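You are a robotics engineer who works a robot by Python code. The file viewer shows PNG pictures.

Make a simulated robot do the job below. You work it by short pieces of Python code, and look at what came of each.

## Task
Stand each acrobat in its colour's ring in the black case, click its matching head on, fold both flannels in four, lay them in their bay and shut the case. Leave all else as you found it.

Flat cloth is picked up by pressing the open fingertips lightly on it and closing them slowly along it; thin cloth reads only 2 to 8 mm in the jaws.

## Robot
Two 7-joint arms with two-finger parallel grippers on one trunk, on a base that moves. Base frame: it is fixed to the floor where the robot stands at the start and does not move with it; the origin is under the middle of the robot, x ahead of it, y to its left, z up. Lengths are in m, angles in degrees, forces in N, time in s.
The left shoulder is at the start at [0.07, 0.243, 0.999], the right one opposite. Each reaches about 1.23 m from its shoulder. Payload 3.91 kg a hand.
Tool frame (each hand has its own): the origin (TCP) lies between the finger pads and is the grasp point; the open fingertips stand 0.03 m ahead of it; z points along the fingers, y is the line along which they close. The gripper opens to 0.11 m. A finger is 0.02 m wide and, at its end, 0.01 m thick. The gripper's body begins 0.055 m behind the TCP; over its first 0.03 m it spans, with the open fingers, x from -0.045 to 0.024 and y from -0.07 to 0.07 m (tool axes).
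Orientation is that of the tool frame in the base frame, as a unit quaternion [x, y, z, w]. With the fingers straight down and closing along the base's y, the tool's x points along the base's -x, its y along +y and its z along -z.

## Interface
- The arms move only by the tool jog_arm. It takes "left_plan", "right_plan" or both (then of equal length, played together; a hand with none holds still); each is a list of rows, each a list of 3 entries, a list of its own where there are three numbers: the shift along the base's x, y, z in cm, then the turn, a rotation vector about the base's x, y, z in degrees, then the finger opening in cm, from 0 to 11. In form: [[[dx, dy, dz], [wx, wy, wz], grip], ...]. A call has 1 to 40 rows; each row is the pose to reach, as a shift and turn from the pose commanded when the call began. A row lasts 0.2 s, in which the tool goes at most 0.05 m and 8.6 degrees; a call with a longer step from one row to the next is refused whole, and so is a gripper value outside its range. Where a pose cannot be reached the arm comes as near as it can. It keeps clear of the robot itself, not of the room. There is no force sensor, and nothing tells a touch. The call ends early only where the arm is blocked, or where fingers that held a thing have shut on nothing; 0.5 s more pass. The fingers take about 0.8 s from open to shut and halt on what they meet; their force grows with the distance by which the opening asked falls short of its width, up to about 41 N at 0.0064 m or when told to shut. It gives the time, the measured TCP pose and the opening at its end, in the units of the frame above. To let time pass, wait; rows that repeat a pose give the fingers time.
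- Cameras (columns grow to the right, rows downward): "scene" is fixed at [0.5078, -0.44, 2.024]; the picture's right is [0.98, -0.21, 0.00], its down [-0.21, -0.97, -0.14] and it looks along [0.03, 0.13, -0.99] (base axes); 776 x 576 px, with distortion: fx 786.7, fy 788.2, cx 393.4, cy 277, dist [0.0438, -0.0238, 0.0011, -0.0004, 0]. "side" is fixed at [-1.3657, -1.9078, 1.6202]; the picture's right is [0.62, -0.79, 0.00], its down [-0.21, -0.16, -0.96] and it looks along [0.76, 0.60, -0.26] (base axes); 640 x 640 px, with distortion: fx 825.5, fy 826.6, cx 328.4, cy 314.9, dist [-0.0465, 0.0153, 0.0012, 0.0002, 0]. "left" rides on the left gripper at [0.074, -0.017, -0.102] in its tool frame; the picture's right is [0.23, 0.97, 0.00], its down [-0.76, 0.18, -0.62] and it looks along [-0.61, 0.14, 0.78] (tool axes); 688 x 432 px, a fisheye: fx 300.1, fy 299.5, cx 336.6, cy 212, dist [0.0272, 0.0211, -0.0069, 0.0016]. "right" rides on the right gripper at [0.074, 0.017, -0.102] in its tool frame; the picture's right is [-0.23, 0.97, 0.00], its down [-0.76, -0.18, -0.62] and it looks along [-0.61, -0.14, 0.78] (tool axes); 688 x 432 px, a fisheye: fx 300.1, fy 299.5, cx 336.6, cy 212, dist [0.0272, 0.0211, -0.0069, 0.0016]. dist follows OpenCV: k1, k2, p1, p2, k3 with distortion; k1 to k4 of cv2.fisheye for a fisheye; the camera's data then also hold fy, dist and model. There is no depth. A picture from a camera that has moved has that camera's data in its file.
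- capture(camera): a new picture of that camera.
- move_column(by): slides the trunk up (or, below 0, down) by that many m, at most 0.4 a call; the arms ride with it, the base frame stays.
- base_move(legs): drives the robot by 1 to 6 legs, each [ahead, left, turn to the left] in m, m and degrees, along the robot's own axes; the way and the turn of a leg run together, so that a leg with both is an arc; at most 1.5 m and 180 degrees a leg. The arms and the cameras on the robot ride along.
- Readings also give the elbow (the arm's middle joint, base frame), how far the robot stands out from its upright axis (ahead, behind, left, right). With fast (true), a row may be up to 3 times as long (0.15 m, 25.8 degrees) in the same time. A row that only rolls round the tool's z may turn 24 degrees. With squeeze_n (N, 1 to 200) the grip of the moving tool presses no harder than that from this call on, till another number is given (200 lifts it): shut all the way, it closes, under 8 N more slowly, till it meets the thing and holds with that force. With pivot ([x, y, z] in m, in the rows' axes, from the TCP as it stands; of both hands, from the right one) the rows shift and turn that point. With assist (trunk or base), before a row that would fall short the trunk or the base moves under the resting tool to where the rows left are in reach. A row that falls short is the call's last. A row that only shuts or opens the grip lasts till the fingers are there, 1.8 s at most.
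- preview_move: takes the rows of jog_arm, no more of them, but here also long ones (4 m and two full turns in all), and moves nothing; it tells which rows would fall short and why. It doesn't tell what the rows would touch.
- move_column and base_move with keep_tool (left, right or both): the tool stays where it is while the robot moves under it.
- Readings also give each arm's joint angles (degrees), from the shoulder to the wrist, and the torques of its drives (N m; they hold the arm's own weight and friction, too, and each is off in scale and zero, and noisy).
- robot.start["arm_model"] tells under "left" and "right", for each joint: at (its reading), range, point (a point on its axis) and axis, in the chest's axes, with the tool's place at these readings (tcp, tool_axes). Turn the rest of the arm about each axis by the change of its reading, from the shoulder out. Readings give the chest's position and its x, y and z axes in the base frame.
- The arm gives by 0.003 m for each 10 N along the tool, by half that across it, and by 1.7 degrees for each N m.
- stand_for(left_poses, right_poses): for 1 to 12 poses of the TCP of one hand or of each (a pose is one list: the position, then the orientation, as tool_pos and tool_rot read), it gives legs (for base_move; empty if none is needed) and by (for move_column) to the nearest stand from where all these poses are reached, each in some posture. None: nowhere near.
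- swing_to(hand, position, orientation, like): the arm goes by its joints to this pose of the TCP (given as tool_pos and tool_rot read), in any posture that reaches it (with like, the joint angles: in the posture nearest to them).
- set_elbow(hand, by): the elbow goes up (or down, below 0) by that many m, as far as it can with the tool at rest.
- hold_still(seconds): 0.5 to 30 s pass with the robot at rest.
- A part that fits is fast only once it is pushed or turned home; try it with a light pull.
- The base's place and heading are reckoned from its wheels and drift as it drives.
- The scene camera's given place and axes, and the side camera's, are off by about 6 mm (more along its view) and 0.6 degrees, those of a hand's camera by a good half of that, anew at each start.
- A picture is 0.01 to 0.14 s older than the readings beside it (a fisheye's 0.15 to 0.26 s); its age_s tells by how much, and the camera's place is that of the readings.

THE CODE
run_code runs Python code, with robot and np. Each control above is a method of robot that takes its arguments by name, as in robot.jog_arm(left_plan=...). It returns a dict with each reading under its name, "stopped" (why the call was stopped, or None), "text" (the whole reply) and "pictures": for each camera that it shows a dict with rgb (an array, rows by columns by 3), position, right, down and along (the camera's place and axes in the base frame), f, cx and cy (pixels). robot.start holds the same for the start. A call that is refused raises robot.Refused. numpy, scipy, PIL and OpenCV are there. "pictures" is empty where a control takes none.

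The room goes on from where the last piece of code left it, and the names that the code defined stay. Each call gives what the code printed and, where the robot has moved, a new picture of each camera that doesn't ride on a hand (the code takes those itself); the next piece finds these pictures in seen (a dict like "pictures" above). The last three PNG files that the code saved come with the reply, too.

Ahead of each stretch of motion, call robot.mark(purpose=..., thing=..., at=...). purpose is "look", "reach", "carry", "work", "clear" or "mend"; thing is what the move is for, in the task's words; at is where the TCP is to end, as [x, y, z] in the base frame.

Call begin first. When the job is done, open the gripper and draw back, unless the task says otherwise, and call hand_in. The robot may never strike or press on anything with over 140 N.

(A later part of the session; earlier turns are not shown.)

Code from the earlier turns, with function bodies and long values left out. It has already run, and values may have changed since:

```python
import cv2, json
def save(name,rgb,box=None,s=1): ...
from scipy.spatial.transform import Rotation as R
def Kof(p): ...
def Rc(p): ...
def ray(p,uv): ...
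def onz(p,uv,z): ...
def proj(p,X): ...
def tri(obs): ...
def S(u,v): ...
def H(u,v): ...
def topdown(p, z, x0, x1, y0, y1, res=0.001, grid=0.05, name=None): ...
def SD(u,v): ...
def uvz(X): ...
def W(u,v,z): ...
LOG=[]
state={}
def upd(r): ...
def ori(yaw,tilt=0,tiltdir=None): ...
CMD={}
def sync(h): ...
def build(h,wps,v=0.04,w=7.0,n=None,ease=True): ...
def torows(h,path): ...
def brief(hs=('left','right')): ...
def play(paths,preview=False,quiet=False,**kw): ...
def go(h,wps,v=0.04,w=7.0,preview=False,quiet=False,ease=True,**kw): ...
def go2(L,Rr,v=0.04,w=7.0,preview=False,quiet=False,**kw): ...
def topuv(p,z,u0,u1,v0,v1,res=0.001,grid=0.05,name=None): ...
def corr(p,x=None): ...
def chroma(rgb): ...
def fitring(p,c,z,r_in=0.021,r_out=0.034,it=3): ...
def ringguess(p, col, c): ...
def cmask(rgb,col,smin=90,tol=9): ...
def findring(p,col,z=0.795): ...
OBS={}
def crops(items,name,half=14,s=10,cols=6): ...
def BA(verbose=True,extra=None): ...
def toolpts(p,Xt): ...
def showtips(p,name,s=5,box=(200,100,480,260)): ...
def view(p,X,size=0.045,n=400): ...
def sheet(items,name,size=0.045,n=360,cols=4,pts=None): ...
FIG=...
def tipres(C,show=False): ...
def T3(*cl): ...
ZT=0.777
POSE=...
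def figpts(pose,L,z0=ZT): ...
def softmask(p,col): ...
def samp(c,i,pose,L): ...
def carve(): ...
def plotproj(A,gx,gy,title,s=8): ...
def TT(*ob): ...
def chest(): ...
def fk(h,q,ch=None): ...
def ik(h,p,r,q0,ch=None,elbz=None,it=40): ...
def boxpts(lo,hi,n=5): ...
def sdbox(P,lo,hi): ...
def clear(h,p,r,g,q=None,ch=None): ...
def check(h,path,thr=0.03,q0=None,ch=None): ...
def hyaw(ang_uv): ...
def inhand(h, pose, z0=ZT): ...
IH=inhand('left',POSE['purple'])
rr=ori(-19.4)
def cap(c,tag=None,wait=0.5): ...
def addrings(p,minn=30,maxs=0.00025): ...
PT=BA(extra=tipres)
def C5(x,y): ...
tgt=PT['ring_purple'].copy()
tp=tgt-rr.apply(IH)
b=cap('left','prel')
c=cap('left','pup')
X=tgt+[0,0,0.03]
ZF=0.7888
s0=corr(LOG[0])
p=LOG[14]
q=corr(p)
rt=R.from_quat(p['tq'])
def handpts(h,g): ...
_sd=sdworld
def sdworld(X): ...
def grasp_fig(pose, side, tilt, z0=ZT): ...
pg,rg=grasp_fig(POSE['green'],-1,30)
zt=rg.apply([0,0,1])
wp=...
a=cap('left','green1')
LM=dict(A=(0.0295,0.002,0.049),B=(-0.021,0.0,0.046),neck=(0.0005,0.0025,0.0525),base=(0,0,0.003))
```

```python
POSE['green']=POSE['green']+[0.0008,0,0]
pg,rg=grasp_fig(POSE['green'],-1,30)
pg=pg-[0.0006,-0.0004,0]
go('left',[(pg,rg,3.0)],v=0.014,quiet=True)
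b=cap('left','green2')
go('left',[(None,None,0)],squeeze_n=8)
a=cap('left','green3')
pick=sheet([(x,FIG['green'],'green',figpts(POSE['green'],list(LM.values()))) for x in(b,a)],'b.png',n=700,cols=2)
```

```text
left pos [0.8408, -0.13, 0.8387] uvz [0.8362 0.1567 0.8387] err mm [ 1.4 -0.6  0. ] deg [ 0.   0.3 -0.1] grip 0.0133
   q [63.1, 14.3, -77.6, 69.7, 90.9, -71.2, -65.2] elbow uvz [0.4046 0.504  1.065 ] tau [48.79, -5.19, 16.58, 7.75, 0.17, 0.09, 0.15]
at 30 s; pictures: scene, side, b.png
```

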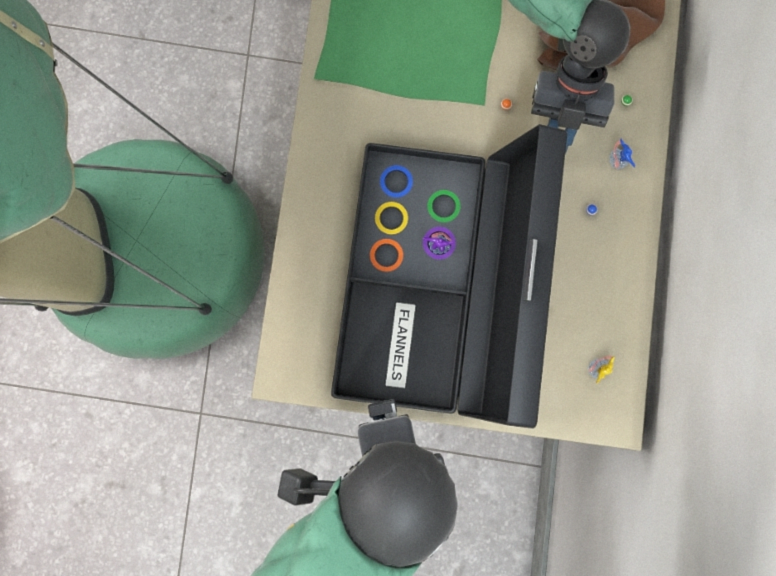

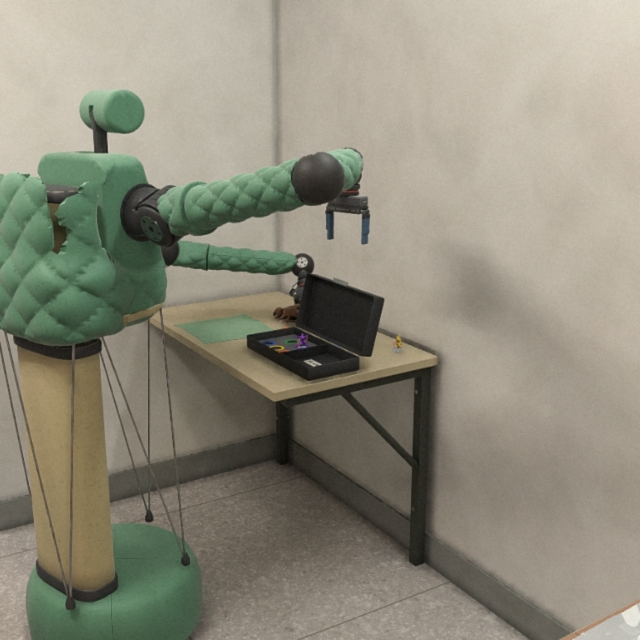

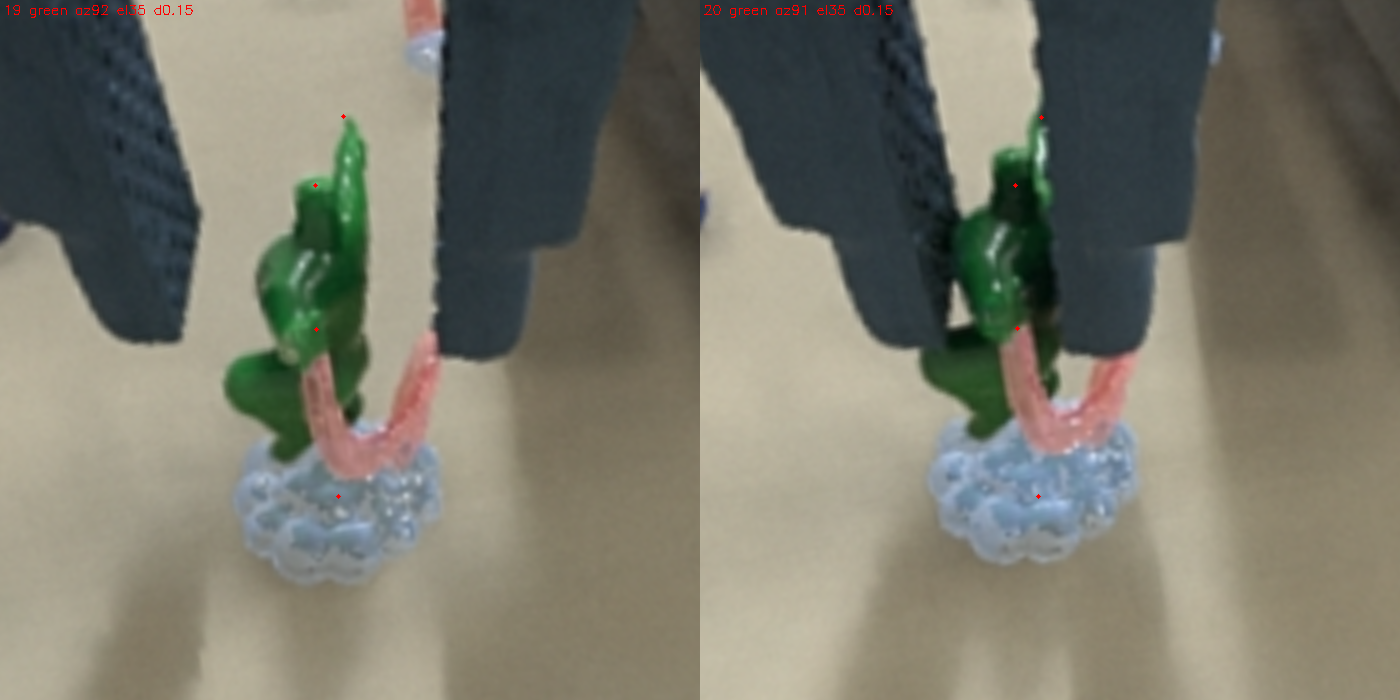

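```python
IH=inhand('left',POSE['green']);print(IH)
rr=ori(-19.4,30)
tgt=PT['ring_green'].copy();tgt[2]=ZF;tp=tgt-rr.apply(IH)
wp=[(pg+W(0,0.025,0.055),rg,None,0.025),(W(0.73,0.215,0.93),ori(-80,30),None),(W(0.655,0.12,0.93),ori(-35,30),None),(tp+[0,0,0.05],rr,None),(tp+[0,0,0.022],rr,None,0.02)]
check('left',build('left',wp))
robot.mark(purpose='carry',thing='green acrobat',at=list(tp))
go('left',wp)
b=cap('left','gring');s=cap('scene');sd=cap('side')
save('l.png',b['rgb'],s=2)
ps=np.array([*uvz(toolpts(b,IH))[:2],0]);z0=toolpts(b,IH)[2];L=figpts(ps,list(LM.values()),z0);X=toolpts(b,IH)+[0,0,0.03]
pick=sheet([(x,X,'green',L) for x in(b,s,sd)],'b.png',n=520,cols=3)
```

```text
[ 0.0222 -0.0034  0.0585]
left 19 rows; ik err 0.0001 end q [ 53.  15. -81. 108.  27. -87.  67.] elbow [0.3575 0.4909 0.9815] {}
left pos [0.641, -0.1827, 0.8727] uvz [0.6653 0.0406 0.8727] err mm [ 0.6 -0.4  0.2] deg [ 0.1 -0.  -0. ] grip 0.0133
   q [52.2, 15.0, -80.3, 109.0, 26.8, -87.8, 66.3] elbow uvz [0.3507 0.4914 0.978 ] tau [36.79, -7.51, 16.81, 11.0, -0.51, 0.23, -0.02]
at 34 s; pictures: scene, side, l.png, b.png
```

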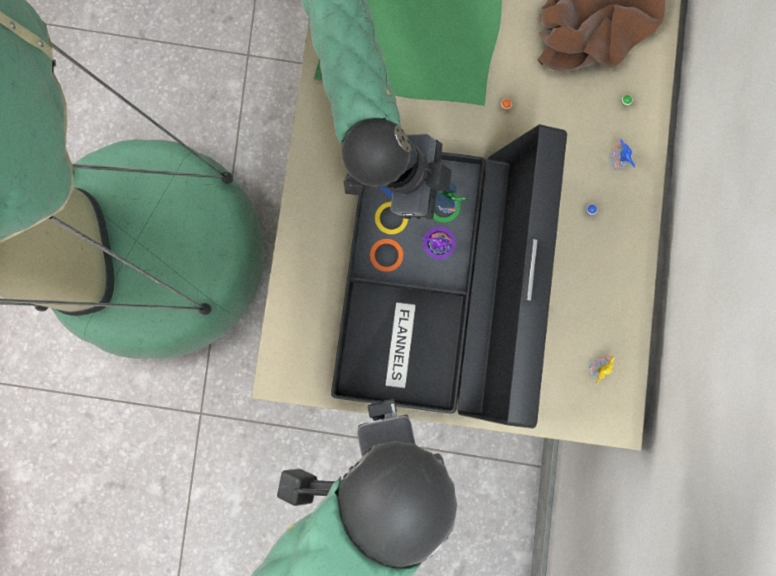

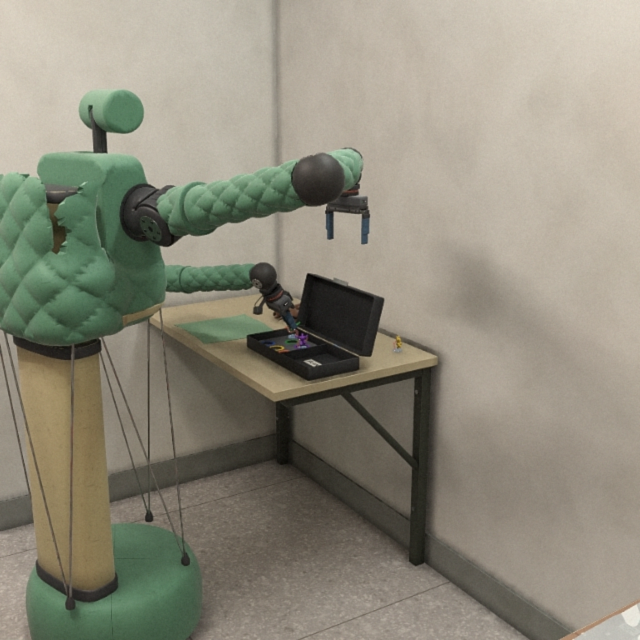

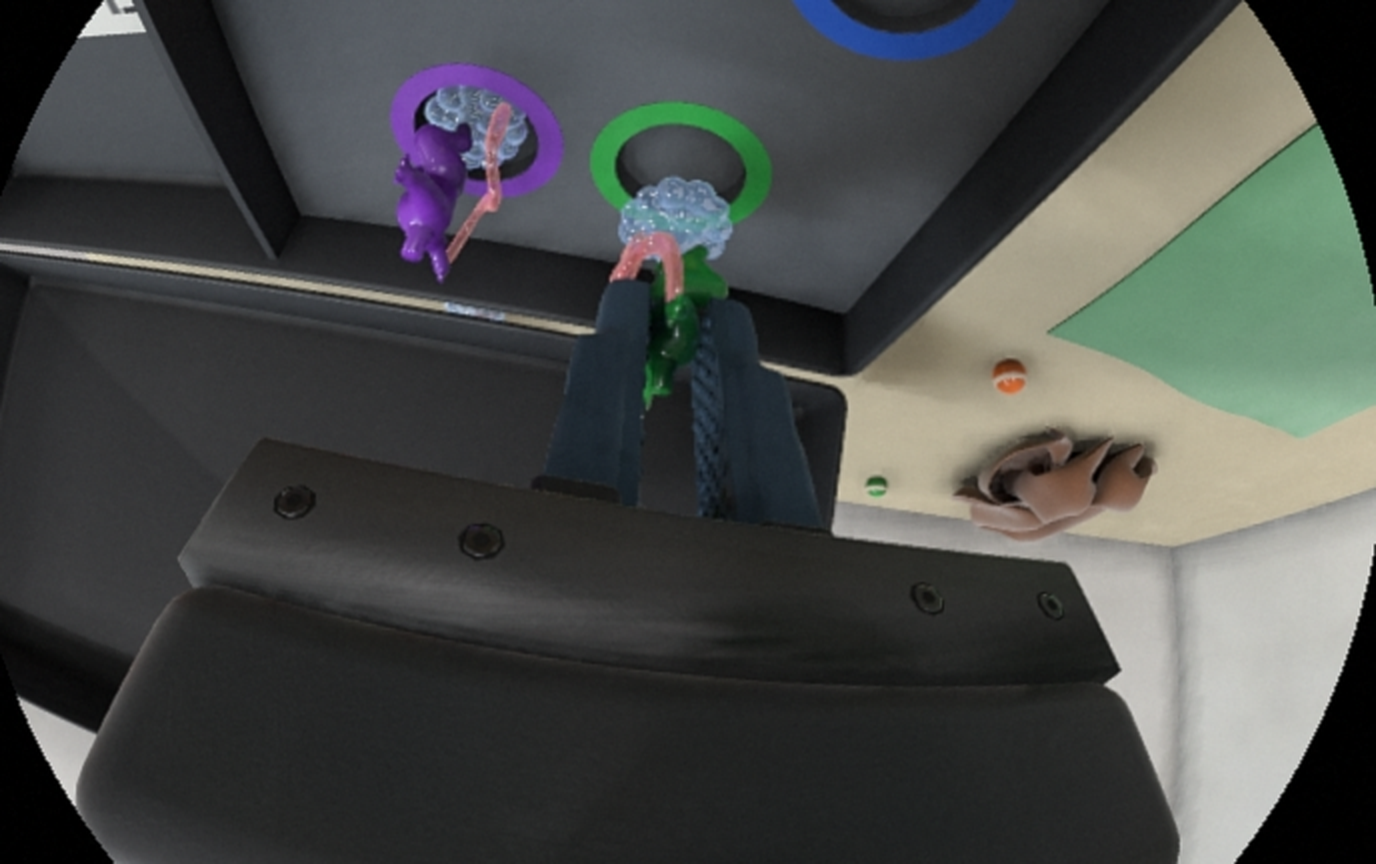

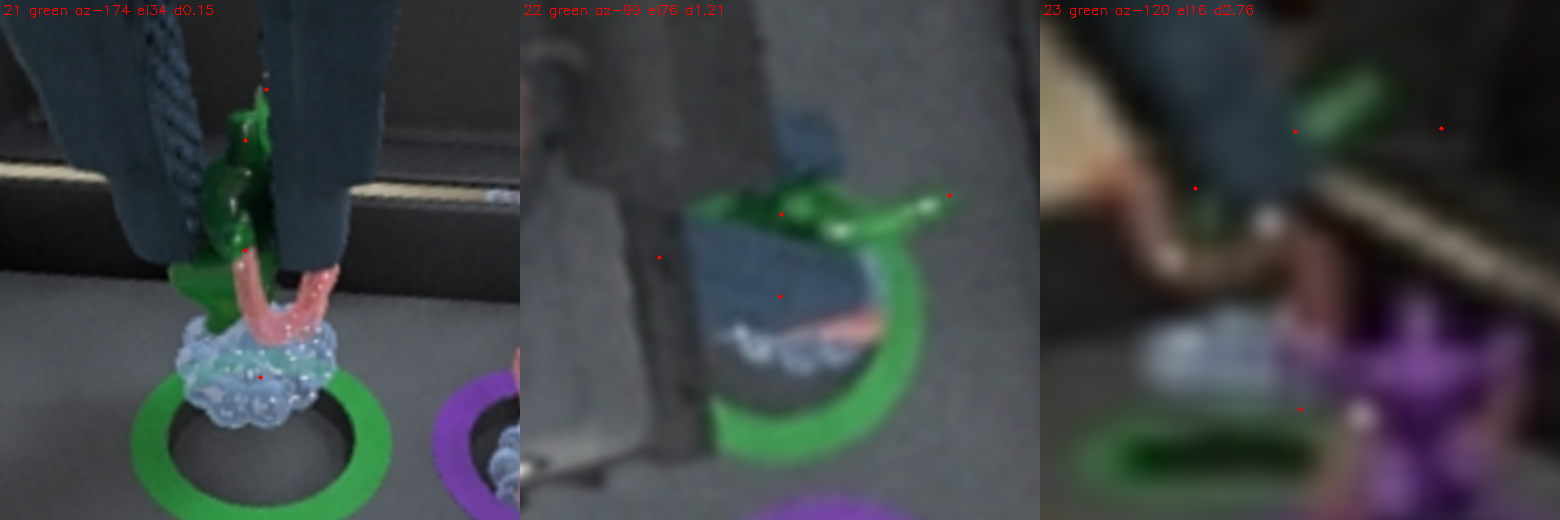

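```python
tp2=tp+W(-0.003,0,-0.0015)
go('left',[(tp2+[0,0,0.010],rr,None,0.01),(tp2,rr,None,0.005)],ease=False)
a=cap('left','gset');s=cap('scene')
X=tgt+[0,0,0.03];POSE['green_r']=np.array([*uvz(tgt)[:2],0.]);L=figpts(POSE['green_r'],list(LM.values()),ZF)
pick=sheet([(x,X,'green',L) for x in(a,s)],'b.png',n=600,cols=2)
```

```text
left pos [0.6384, -0.1822, 0.8496] uvz [0.6627 0.0402 0.8496] err mm [ 0.8 -0.9  0.6] deg [-0.  -0.1 -0.1] grip 0.0133
   q [51.3, 15.2, -81.5, 108.0, 25.4, -85.9, 66.7] elbow uvz [0.3444 0.4913 0.97  ] tau [33.66, -7.06, 15.3, 10.8, -0.41, 0.23, 0.1]
at 35 s; pictures: scene, side, b.png
```

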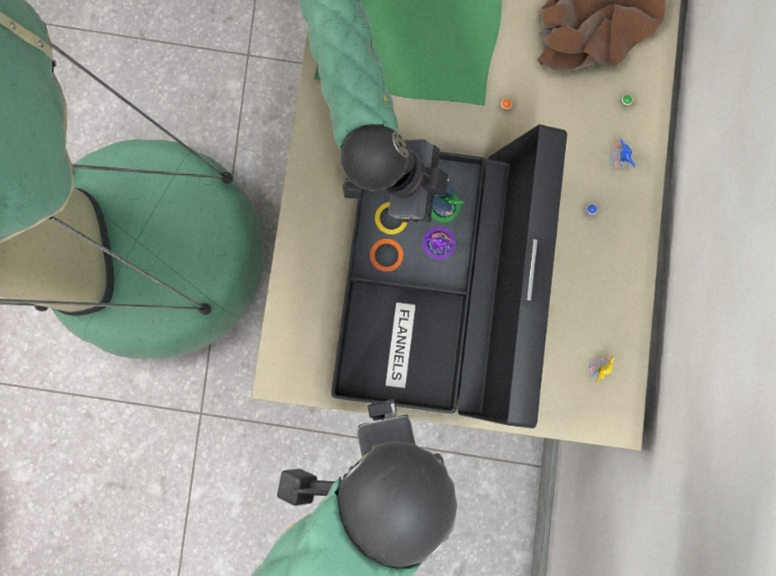

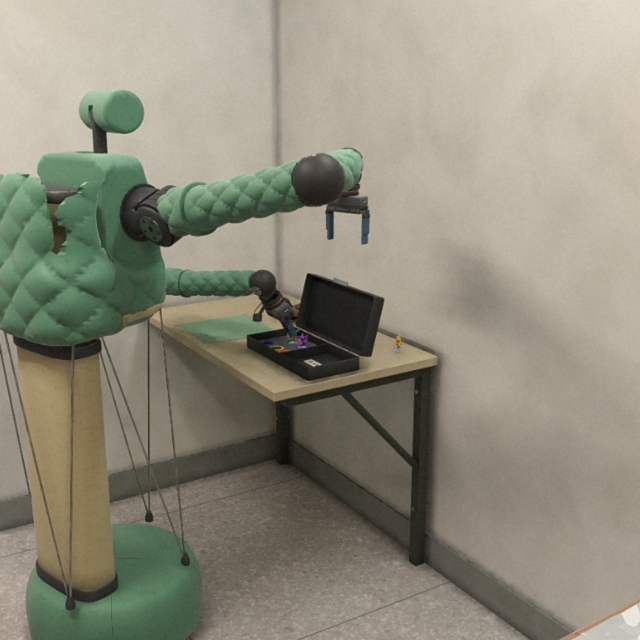

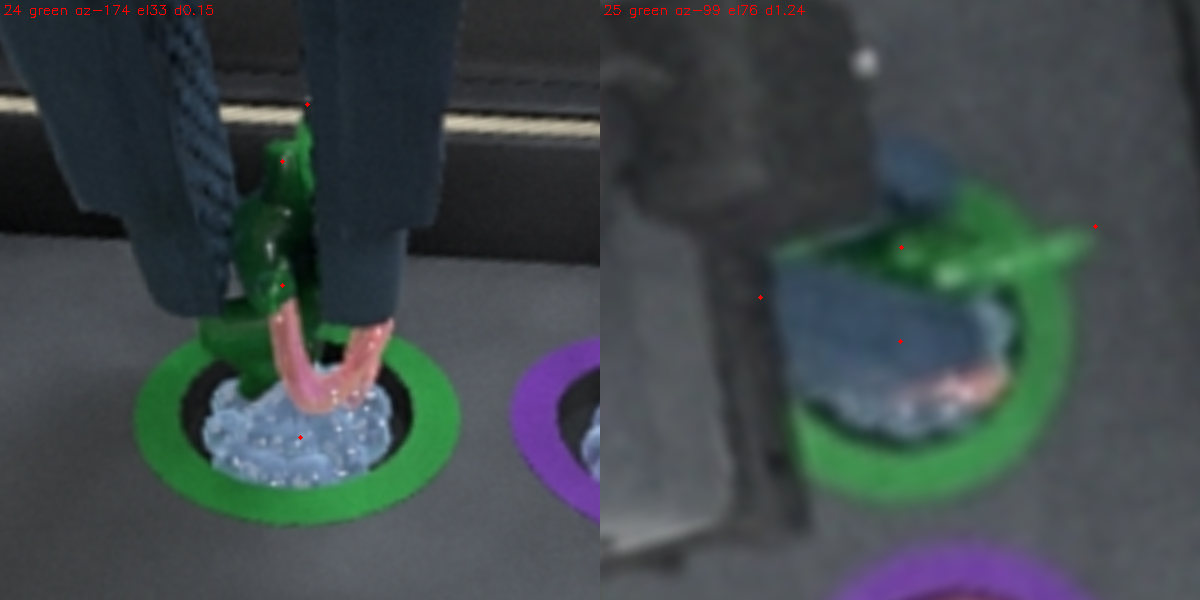

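```python
zt=rr.apply([0,0,1])
robot.mark(purpose='clear',thing='green acrobat',at=list(tp2-0.045*zt))
go('left',[(None,None,3.0)],quiet=True)
go('left',[(tp2-0.045*zt,None,3.5)],v=0.025,quiet=True)
c=cap('left','gup')
def shiftpose(pose,da,dn,dth=0):
    c,s=np.cos(pose[2]),np.sin(pose[2]);return np.array(pose)+[c*da-s*dn,s*da+c*dn,np.radians(dth)]
POSE['blue']=shiftpose(POSE['blue'],-0.0005,-0.0012,-1)
pg,rg=grasp_fig(POSE['blue'],-1,10);zt=rg.apply([0,0,1])
wp=[(W(0.66,0.13,0.935),ori(-35,24),3.5),(W(0.78,0.245,0.94),ori(-60,16),3.5),(pg-0.075*zt+W(-0.012,0.02,0),rg,3.5),(pg-0.033*zt,rg,3.5,0.025)]
check('left',build('left',wp+[(pg,rg,3.2)]))
robot.mark(purpose='reach',thing='blue acrobat',at=list(pg))
go('left',wp)
a=cap('left','blue1');save('l.png',a['rgb'],s=2)
pick=sheet([(c,X,'green',L),(a,FIG['blue'],'blue',figpts(POSE['blue'],list(LM.values())))],'b.png',n=700,cols=2)
```

```text
left 15 rows; ik err 0.0000 end q [ 69.   0. -80.  48.  73. -74. -33.] elbow [0.4761 0.3859 1.107 ] {'body/wall': (0.023, 14)}
left pos [0.9441, -0.1597, 0.8719] uvz [0.9435 0.163  0.8719] err mm [ 1.3 -0.4 -0.9] deg [-0.1 -0.1 -0.4] grip 0.0354
   q [69.6, 3.0, -78.7, 53.8, 72.7, -76.6, -30.5] elbow uvz [0.47   0.4146 1.118 ] tau [52.44, -7.53, 15.66, 7.74, -0.05, 0.16, 0.11]
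at 40 s; pictures: scene, side, l.png, b.png
```

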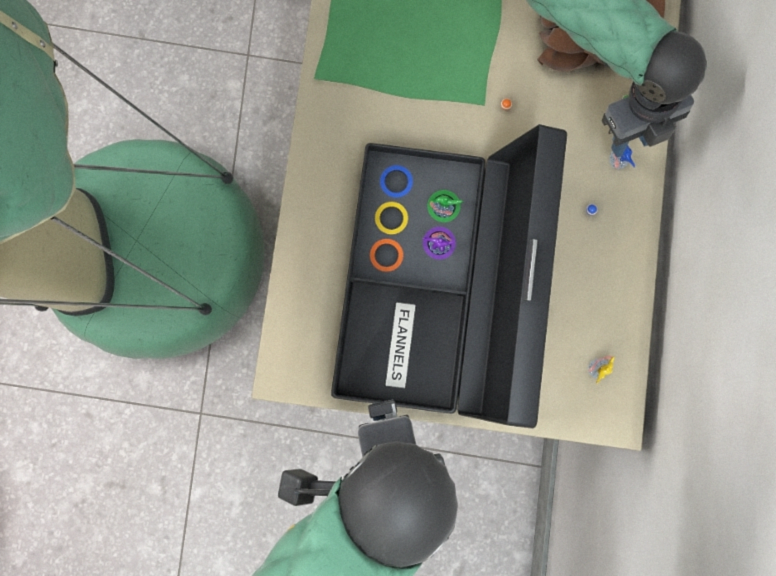

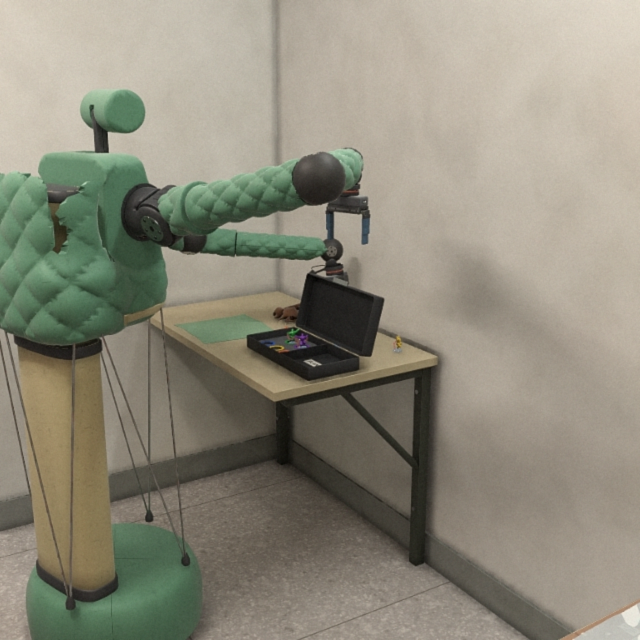

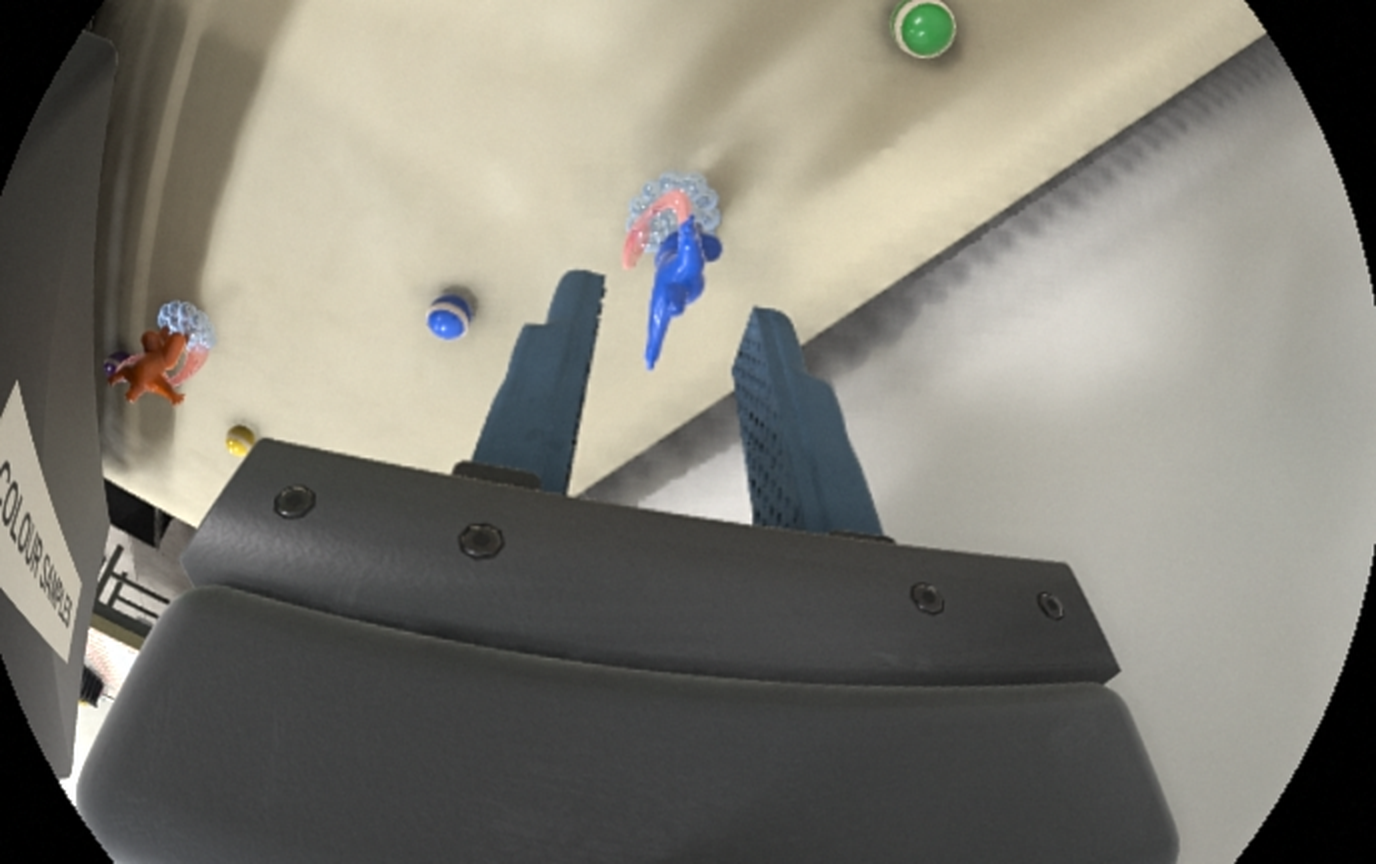

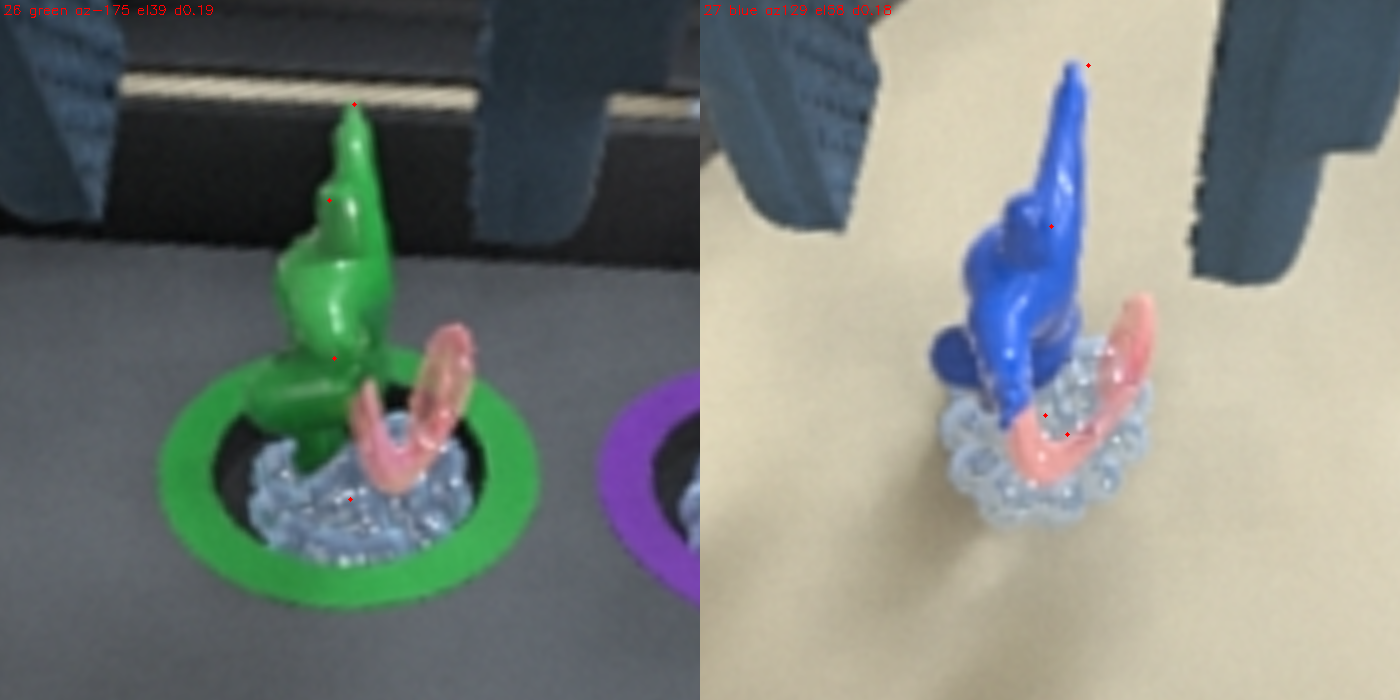

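```python
HEAD=dict(orange=PT['oh'],green=PT['gh'],blue=PT['bh'],yellow=W(0.848,-0.104,0.785),purple=W(0.766,-0.105,0.785))
its=[(LOG[i],HEAD[c],c) for c,l in dict(orange=[0,2,7,9,14,21],green=[0,7,9,18,21,27],blue=[0,6,18,27],yellow=[6,18,27],purple=[27]).items() for i in l]
pickH=sheet([it+(it[1],) for it in its],'a.png',size=0.016,n=280,cols=5)
FIG['orange']=W(0.802,-0.04,0.805)
pick=sheet([(LOG[i],FIG['orange'],'orange') for i in(6,18,27)],'b.png',n=500,cols=3)
```

```text
at 40 s; pictures: a.png, b.png
```

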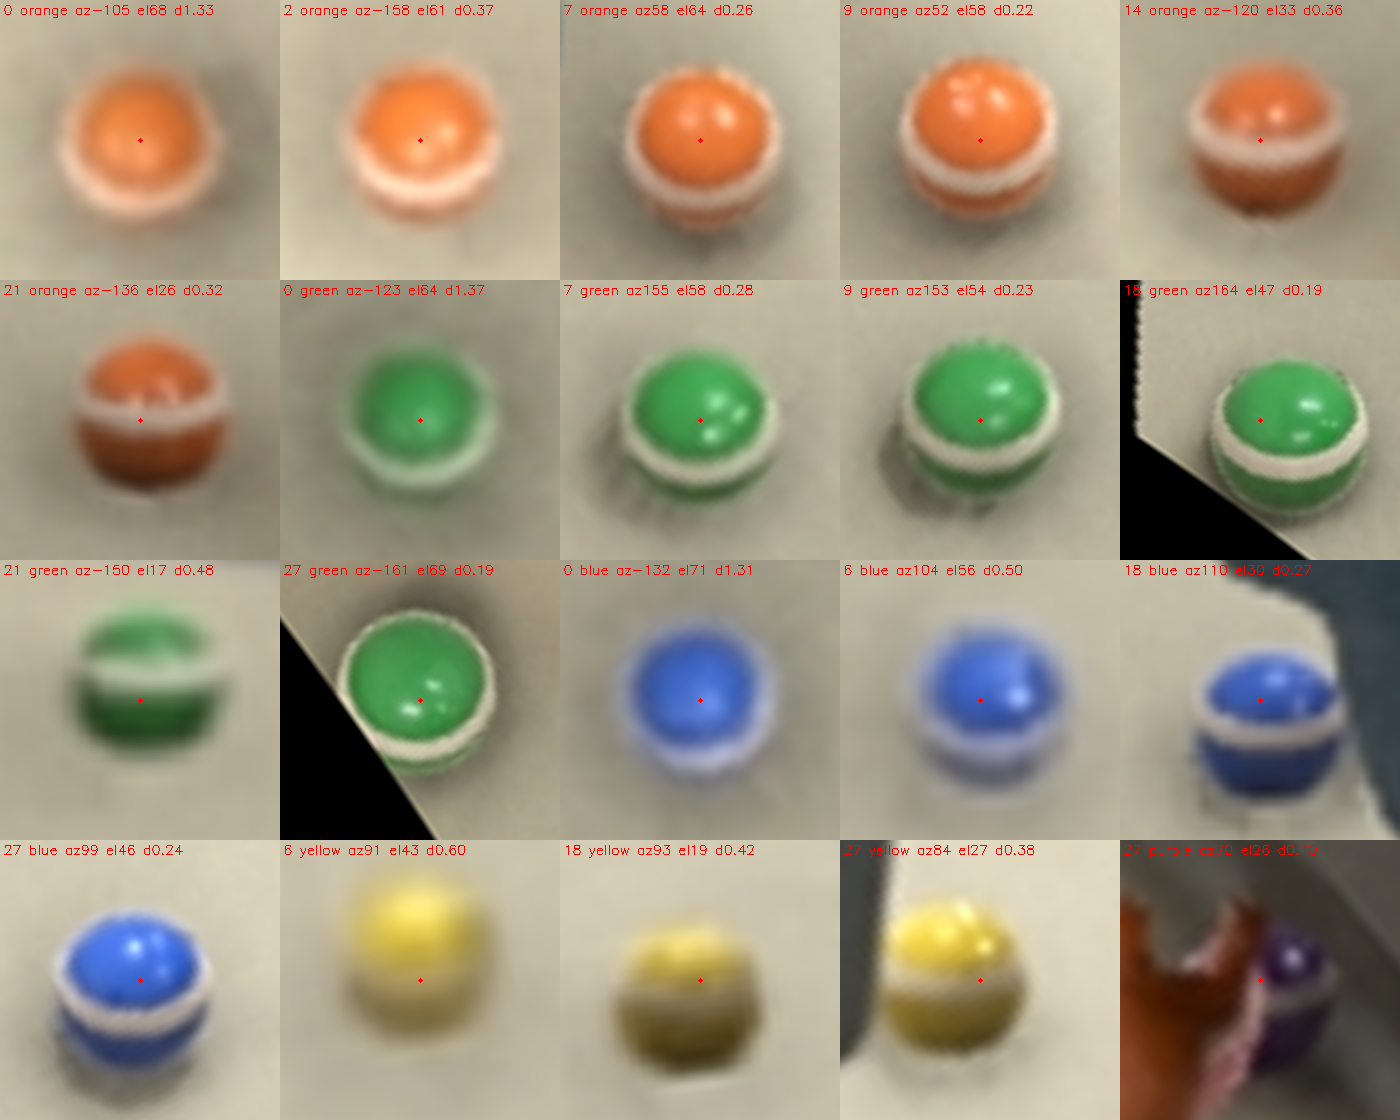

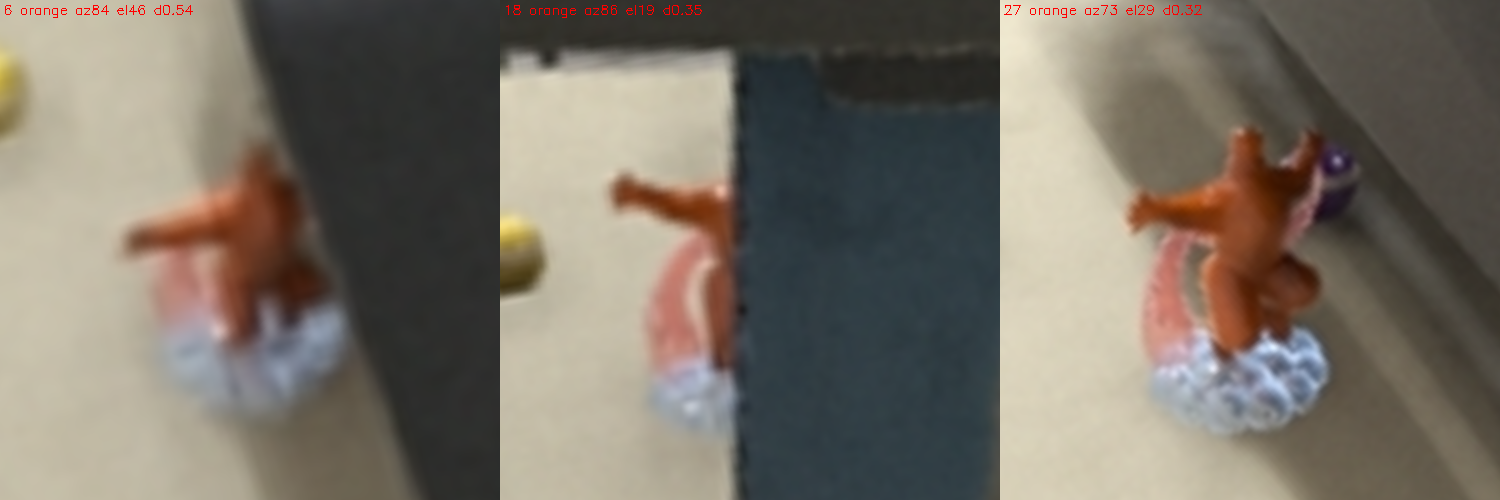

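```python
cl=[(138,142),(424,143),(702,148),(979,137),(1268,138),(153,413),(420,422),(700,425),(982,418),(1289,437),(148,683),(417,691),(699,702),(993,708),(1270,728),(133,990),(420,955),(688,1000),(951,978)]
for k in list(OBS):
    if k[1] in('oh','gh','bh'): del OBS[k]
for it,xy in zip(its,cl):
    i,uv=pickH(*xy);OBS[(i,it[2][0]+'h')]=uv
del OBS[(9,'oh')],OBS[(9,'gh')]
for i in(15,16,17,21,24,26): addrings(LOG[i])
OBS[(21,'fc_br')]=np.array(H(1047,332));OBS[(21,'fc_bl')]=np.array(H(1299,438))
PT=BA(extra=tipres)
for (i,n),uv in OBS.items():
    if n in PT and LOG[i]['cam']=='left' and i>6:
        q=corr(LOG[i]);e=proj(q,PT[n])-uv;print(i,n,np.round(e,1),end='; ')
```

```text
15 green [1.62 0.49] 0.0261 48 0.05 True
15 purple [1.92 0.12] 0.0262 30 0.08 True
15 blue [1.23 0.7 ] 0.0262 48 0.06 True
15 yellow [1.25 0.26] 0.0261 29 0.04 False
16 green [0.14 1.03] 0.026 48 0.33 False
16 purple [0.34 0.72] 0.026 38 1.39 False
16 blue [-0.03  1.12] 0.0262 45 0.06 True
16 yellow [-0.01  0.78] 0.0261 29 0.04 False
17 green [-0.11  1.92] 0.026 48 0.06 True
17 purple [0.1  1.63] 0.0261 46 0.34 False
17 blue [-0.45  2.09] 0.0262 42 0.06 True
17 yellow [-0.41  1.72] 0.0261 29 0.03 False
21 green [ 1.41 -0.14] 0.0261 37 0.83 False
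21 purple [ 1.55 -0.43] 0.0261 42 1.04 False
24 green [0.6  0.64] 0.026 40 0.35 False
24 purple [0.89 0.3 ] 0.0261 43 0.4 False
24 blue [0.25 0.76] 0.0262 27 0.03 False
26 green [0.88 0.29] 0.026 43 0.64 False
26 purple [1.07 0.14] 0.026 44 1.1 False
26 blue [0.78 0.37] 0.0261 26 0.05 False
scene [3.8 3.2 1.8] [-0.21  0.08 -0.02] +- [4.4 4.5 2.5] [0.21 0.2  0.1 ]
left [ 0.3  3.  -0.2] [-0.22  0.24  0.12] +- [0.3 0.4 0.7] [0.09 0.08 0.07]
right [-2.4  0.7 -0.6] [-0.08  0.11  0.19] +- [0.4 0.5 0.8] [0.13 0.1  0.08]
side [-0. -0.  0.] [0. 0. 0.] +- [ 5.  5. 10.] [0.5 0.5 0.5]
bh [0.9104 0.0645 0.7836] [0.5 0.9 1.2]
fc_bl [0.7252 0.4989 0.7803] [1.5 1.7 0.9]
fc_br [0.7215 0.2177 0.7801] [0.5 0.5 0.8]
fc_fl [0.4395 0.507  0.7803] [1.2 1.6 0.9]
fc_fr [0.4389 0.2263 0.7803] [1.  1.3 0.9]
gh [0.9487 0.2527 0.7849] [0.7 0.6 1.1]
lab1 [ 0.6494 -0.1228  0.7879] [0.5 0.5 0.9]
lab2 [ 0.6194 -0.1233  0.7877] [0.5 0.5 0.9]
lab3 [ 0.6193 -0.2538  0.7877] [0.6 0.5 0.9]
lab4 [ 0.6492 -0.2534  0.7877] [0.6 0.5 0.9]
oh [0.7559 0.222  0.7859] [0.6 0.5 0.9]
ring_blue [0.5944 0.0677 0.7995] [0.4 0.4 0.8]
ring_green [0.6745 0.0376 0.7994] [0.4 0.3 0.8]
ring_orange [ 0.5943 -0.0523  0.7995] [0.4 0.4 0.8]
ring_purple [ 0.6745 -0.0226  0.7994] [0.4 0.3 0.8]
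ring_yellow [0.5944 0.0076 0.7994] [0.5 0.4 0.8]
yh [ 0.8502 -0.1122  0.7818] [1.4 3.2 2.1]
rms 0.3587317130948234 {(4, 'fc_bl'): array([-0.6,  1. ]), (18, 'gh'): array([ 2.8, -0. ]), (27, 'gh'): array([-1.4, -0.1])}
7 fc_br [-0.9  0.8]; 14 ring_green [1.1 0.3]; 14 ring_blue [1.1 0.4]; 14 lab2 [0.8 0.2]; 14 lab1 [ 1.4 -0. ]; 14 lab3 [0.2 0.1]; 14 lab4 [ 0.4 -0.2]; 14 fc_br [0.2 0.4]; 7 oh [-0.4  1.2]; 14 oh [ 0.4 -0.4]; 21 oh [ 0.9 -0.3]; 7 gh [-0.5  0.8]; 18 gh [5.6 1.1]; 21 gh [ 0.6 -0.9]; 27 gh [-2.8 -0.7]; 18 bh [1.  1.7]; 27 bh [-0.3 -0.8]; 18 yh [0. 1.]; 27 yh [ 0.1 -0.3]; 15 ring_green [ 0.8 -1.6]; 15 ring_purple [ 0.9 -1.9]; 15 ring_blue [ 0.7 -1.6]; 16 ring_blue [-0.7  0.1]; 17 ring_green [-1.9  0.1]; 17 ring_blue [-2.   0.1]; 21 fc_br [0.6 0.1]; 21 fc_bl [ 1.2 -1. ];
at 40 s; pictures: none, as the robot has not moved
```

```python
for i in(13,14,15,16,17):
    p=LOG[i];rr_=R.from_matrix(Rc(p))*R.from_matrix(Rc(LOG[15])).inv()
    print(i,p['position'],np.round(np.degrees(rr_.as_rotvec()),2),findring(p,'blue',0.799)[0],findring(p,'green',0.799)[0],p['q'])
for i in(10,11,12,19,20):
    p=LOG[i];print(i,p['position'],p['right'],p['along'])
x=cap('left');y=cap('left');print(LOG[27]['position'],x['position'],y['position'],LOG[27]['right'],x['right'],y['right'])
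def shift(a,b,box):
    A=cv2.cvtColor(a['rgb'],cv2.COLOR_RGB2GRAY).astype(np.float32)[box[1]:box[3],box[0]:box[2]];B=cv2.cvtColor(b['rgb'],cv2.COLOR_RGB2GRAY).astype(np.float32)[box[1]:box[3],box[0]:box[2]]
    w=np.eye(2,3,dtype=np.float32);cv2.findTransformECC(A,B,w,cv2.MOTION_TRANSLATION);return w[:,2]
print(shift(LOG[27],x,(300,80,370,190)))
print(shift(LOG[10],LOG[11],(60,60,220,200)),shift(LOG[19],LOG[20],(470,70,560,200)))
```

```text
13 [ 0.5506 -0.2391  0.9816] [ 0.05  0.02 -0.01] [505.9817  52.3784] [422.7768 146.1672] [62.6, 5.1, -84.1, 93.9, 62.5, -94.1, 66.6]
14 [ 0.5506 -0.2391  0.9816] [ 0.05  0.02 -0.01] [505.9816  52.385 ] [422.7793 146.1698] [62.6, 5.1, -84.1, 93.9, 62.5, -94.1, 66.6]
15 [ 0.5516 -0.2396  0.9546] [0. 0. 0.] [530.1432  61.8914] [434.5824 166.0181] [61.2, 5.0, -85.1, 92.4, 61.0, -92.4, 65.7]
16 [ 0.5519 -0.2394  0.9541] [ 0.05  0.05 -0.01] [531.4869  60.048 ] [435.9956 164.4762] [61.2, 5.0, -85.1, 92.3, 61.0, -92.4, 65.6]
17 [ 0.5515 -0.2389  1.0043] [ 0.1   0.07 -0.02] [493.1603  45.7597] [418.0441 132.3511] [63.7, 5.1, -83.2, 94.8, 63.8, -95.5, 67.1]
10 [0.8858 0.0253 0.9412] [ 0.9517 -0.3069  0.0007] [-0.19   -0.5912 -0.7838]
11 [0.887  0.0248 0.9418] [ 0.9498 -0.3129 -0.0049] [-0.1985 -0.5901 -0.7825]
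12 [0.887  0.0248 0.9418] [ 0.9498 -0.3129 -0.0049] [-0.1985 -0.5901 -0.7825]
19 [ 0.8693 -0.0171  0.8896] [ 0.9731 -0.199  -0.1161] [-0.2284 -0.8989 -0.3738]
20 [ 0.8699 -0.0176  0.889 ] [ 0.9726 -0.2002 -0.1187] [-0.2305 -0.8988 -0.3729]
[ 0.9101 -0.0739  0.9583] [ 0.9101 -0.0739  0.9583] [ 0.9101 -0.0739  0.9583] [ 0.915   0.4016 -0.0405] [ 0.915   0.4016 -0.0405] [ 0.915   0.4016 -0.0405]
[-0.0067  0.0029]
[-2.0761  1.9216] [4.5235 4.2377]
at 40 s; pictures: none, as the robot has not moved
```

```python
upd(robot.hold_still(seconds=0.6))
y=cap('left','blue2',wait=0);print(x['position'],y['position'],np.round(np.degrees((R.from_matrix(Rc(y))*R.from_matrix(Rc(x)).inv()).as_rotvec()),2))
print(shift(x,y,(305,80,365,150)),shift(x,y,(430,0,500,40)),shift(x,y,(60,140,120,210)),shift(x,y,(120,230,280,290)))
brief(['left'])
pick=sheet([(z,FIG['blue'],'blue',figpts(POSE['blue'],list(LM.values()))) for z in(x,y)],'b.png',n=700,cols=2)
```

```text
[ 0.9101 -0.0739  0.9583] [ 0.91   -0.0739  0.9582] [-0.01 -0.04  0.03]
[-1.1587  0.9762] [-0.7848  0.5861] [-1.4431  0.9688] [-0.013 -0.029]
left pos [0.9441, -0.1597, 0.8719] uvz [0.9435 0.163  0.8719] err mm [ 1.3 -0.4 -0.9] deg [-0.2  0.  -0.3] grip 0.0354
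   q [69.6, 3.0, -78.7, 53.8, 72.7, -76.6, -30.5] elbow uvz [0.47   0.4146 1.118 ] tau [52.4, -6.38, 15.18, 7.94, -0.06, 0.01, 0.1]
at 41 s; pictures: scene, side, b.png
```

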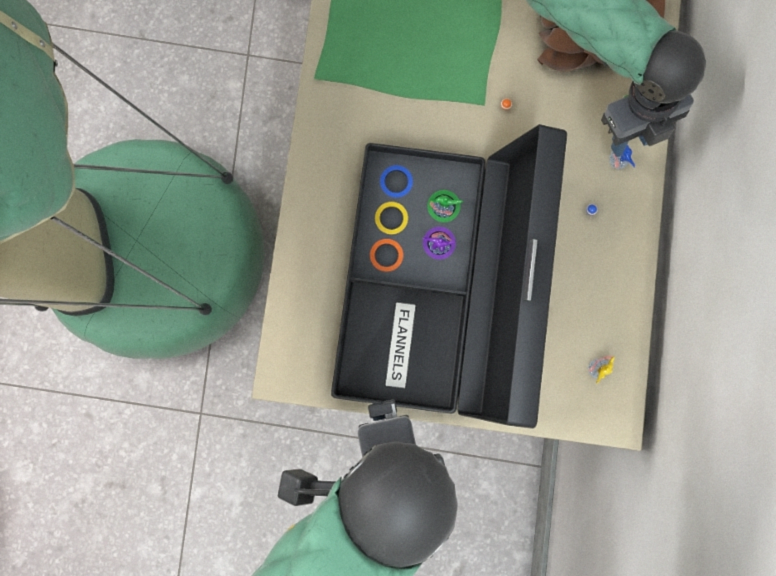

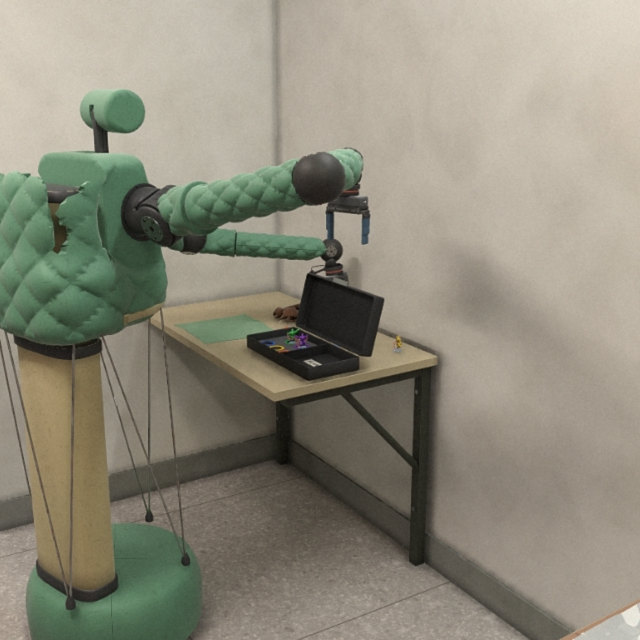

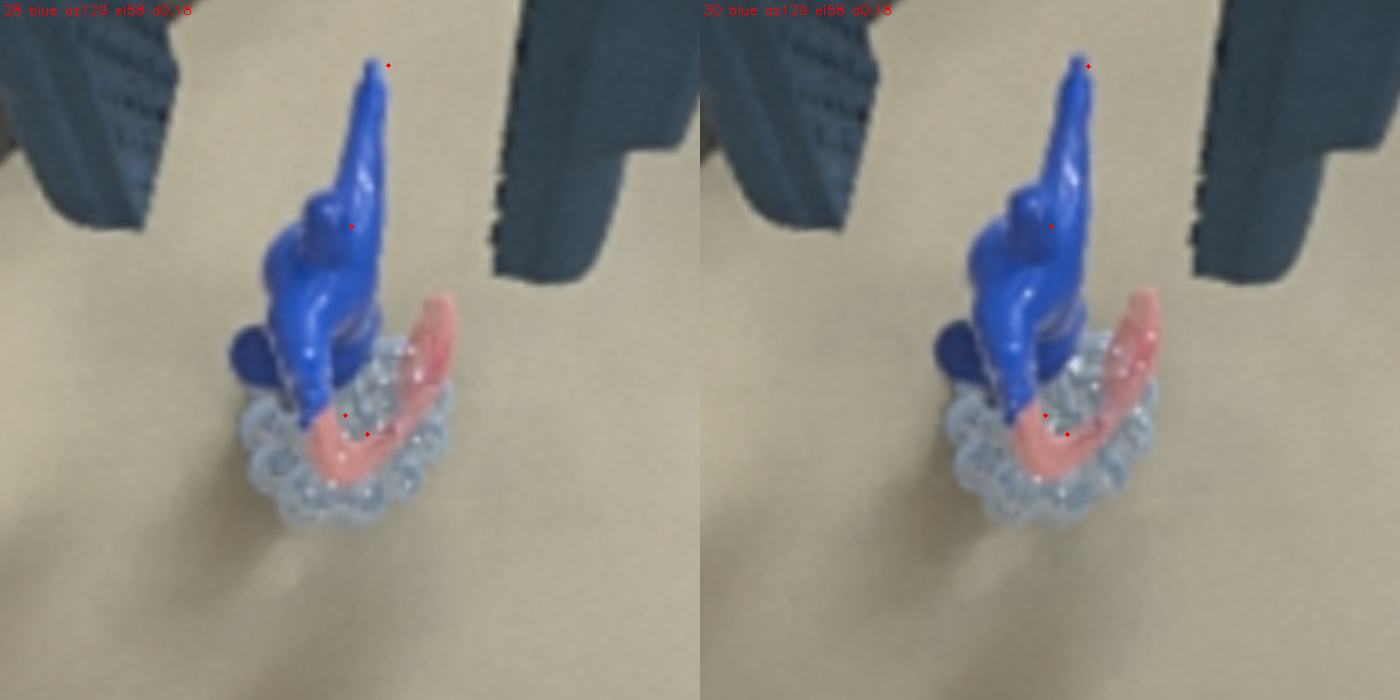

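```python
def look(c,tag=None,t=0.5):
    upd(robot.hold_still(seconds=t));p=cap(c,tag,wait=0);p['settled']=True;return p
for i in(0,1,2,3,11,12,16,20,30): LOG[i]['settled']=True
POSE['blue']=shiftpose(POSE['blue'],0.0012,0.0022,-1)
pg,rg=grasp_fig(POSE['blue'],-1,10)
def bias(h): return np.array(state[h+'_tool_pos'])-CMD[h][0]
go('left',[(pg-bias('left')*[1,1,0.5],rg,3.0)],v=0.014,quiet=True)
go('left',[(None,None,0)],squeeze_n=8)
a=cap('left','blue3',wait=0);a['settled']=True
pick=sheet([(a,FIG['blue'],'blue',figpts(POSE['blue'],list(LM.values())))],'a.png',n=600,cols=1)
IH=inhand('left',POSE['blue']);print(IH)
assert 0.011<state['left_grip_width']<0.016
rr=ori(-19.4,10)
tgt=PT['ring_blue'].copy();tgt[2]=ZF;tp=tgt-rr.apply(IH)
wp=[(pg+W(-0.012,0.018,0.055),rg,None,0.025),(W(0.80,0.235,0.925),ori(-60,10),None),(W(0.64,0.16,0.925),ori(-28,10),None),(tp+[0,0,0.055],rr,None),(tp+[0,0,0.022],rr,None,0.02)]
check('left',build('left',wp))
robot.mark(purpose='carry',thing='blue acrobat',at=list(tp))
go('left',wp)
b=look('left','bring');addrings(b)
save('l.png',b['rgb'],s=2)
ps=np.array([*uvz(toolpts(b,IH))[:2],0]);z0=toolpts(b,IH)[2];L=figpts(ps,list(LM.values()),z0);X=toolpts(b,IH)+[0,0,0.03]
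pick=sheet([(b,X,'blue',L)],'b.png',n=600,cols=1)
```

```text
left pos [0.9466, -0.1653, 0.8404] uvz [0.9478 0.1585 0.8404] err mm [ 1.5 -0.1 -0.4] deg [0.2 0.3 0.1] grip 0.0134
   q [68.2, 0.9, -78.8, 49.6, 71.9, -75.2, -33.1] elbow uvz [0.4709 0.3938 1.105 ] tau [52.84, -8.3, 14.99, 7.9, 0.03, 0.12, 0.14]
[ 0.0079 -0.0031  0.063 ]
left 17 rows; ik err 0.0001 end q [ 56.  19. -82. 112.  49. -95.  68.] elbow [0.3547 0.5252 1.0085] {'body/wall': (0.023, 0)}
left pos [0.5814, -0.1304, 0.8739] uvz [0.5917 0.0701 0.8739] err mm [ 0.3 -0.8 -0.3] deg [ 0.2  0.1 -0.1] grip 0.0133
   q [56.2, 18.7, -82.1, 112.9, 49.1, -95.0, 69.0] elbow uvz [0.3526 0.5281 1.011 ] tau [36.22, -4.11, 17.35, 10.17, -0.2, 0.13, 0.08]
32 purple [-0.35  0.23] 0.026 43 0.85 False
32 blue [-0.18  0.09] 0.0261 42 0.96 False
32 yellow [-0.18  0.06] 0.0259 48 0.05 True
32 orange [-0.18  0.1 ] 0.0259 48 0.05 True
at 48 s; pictures: scene, side, a.png, l.png, b.png
```

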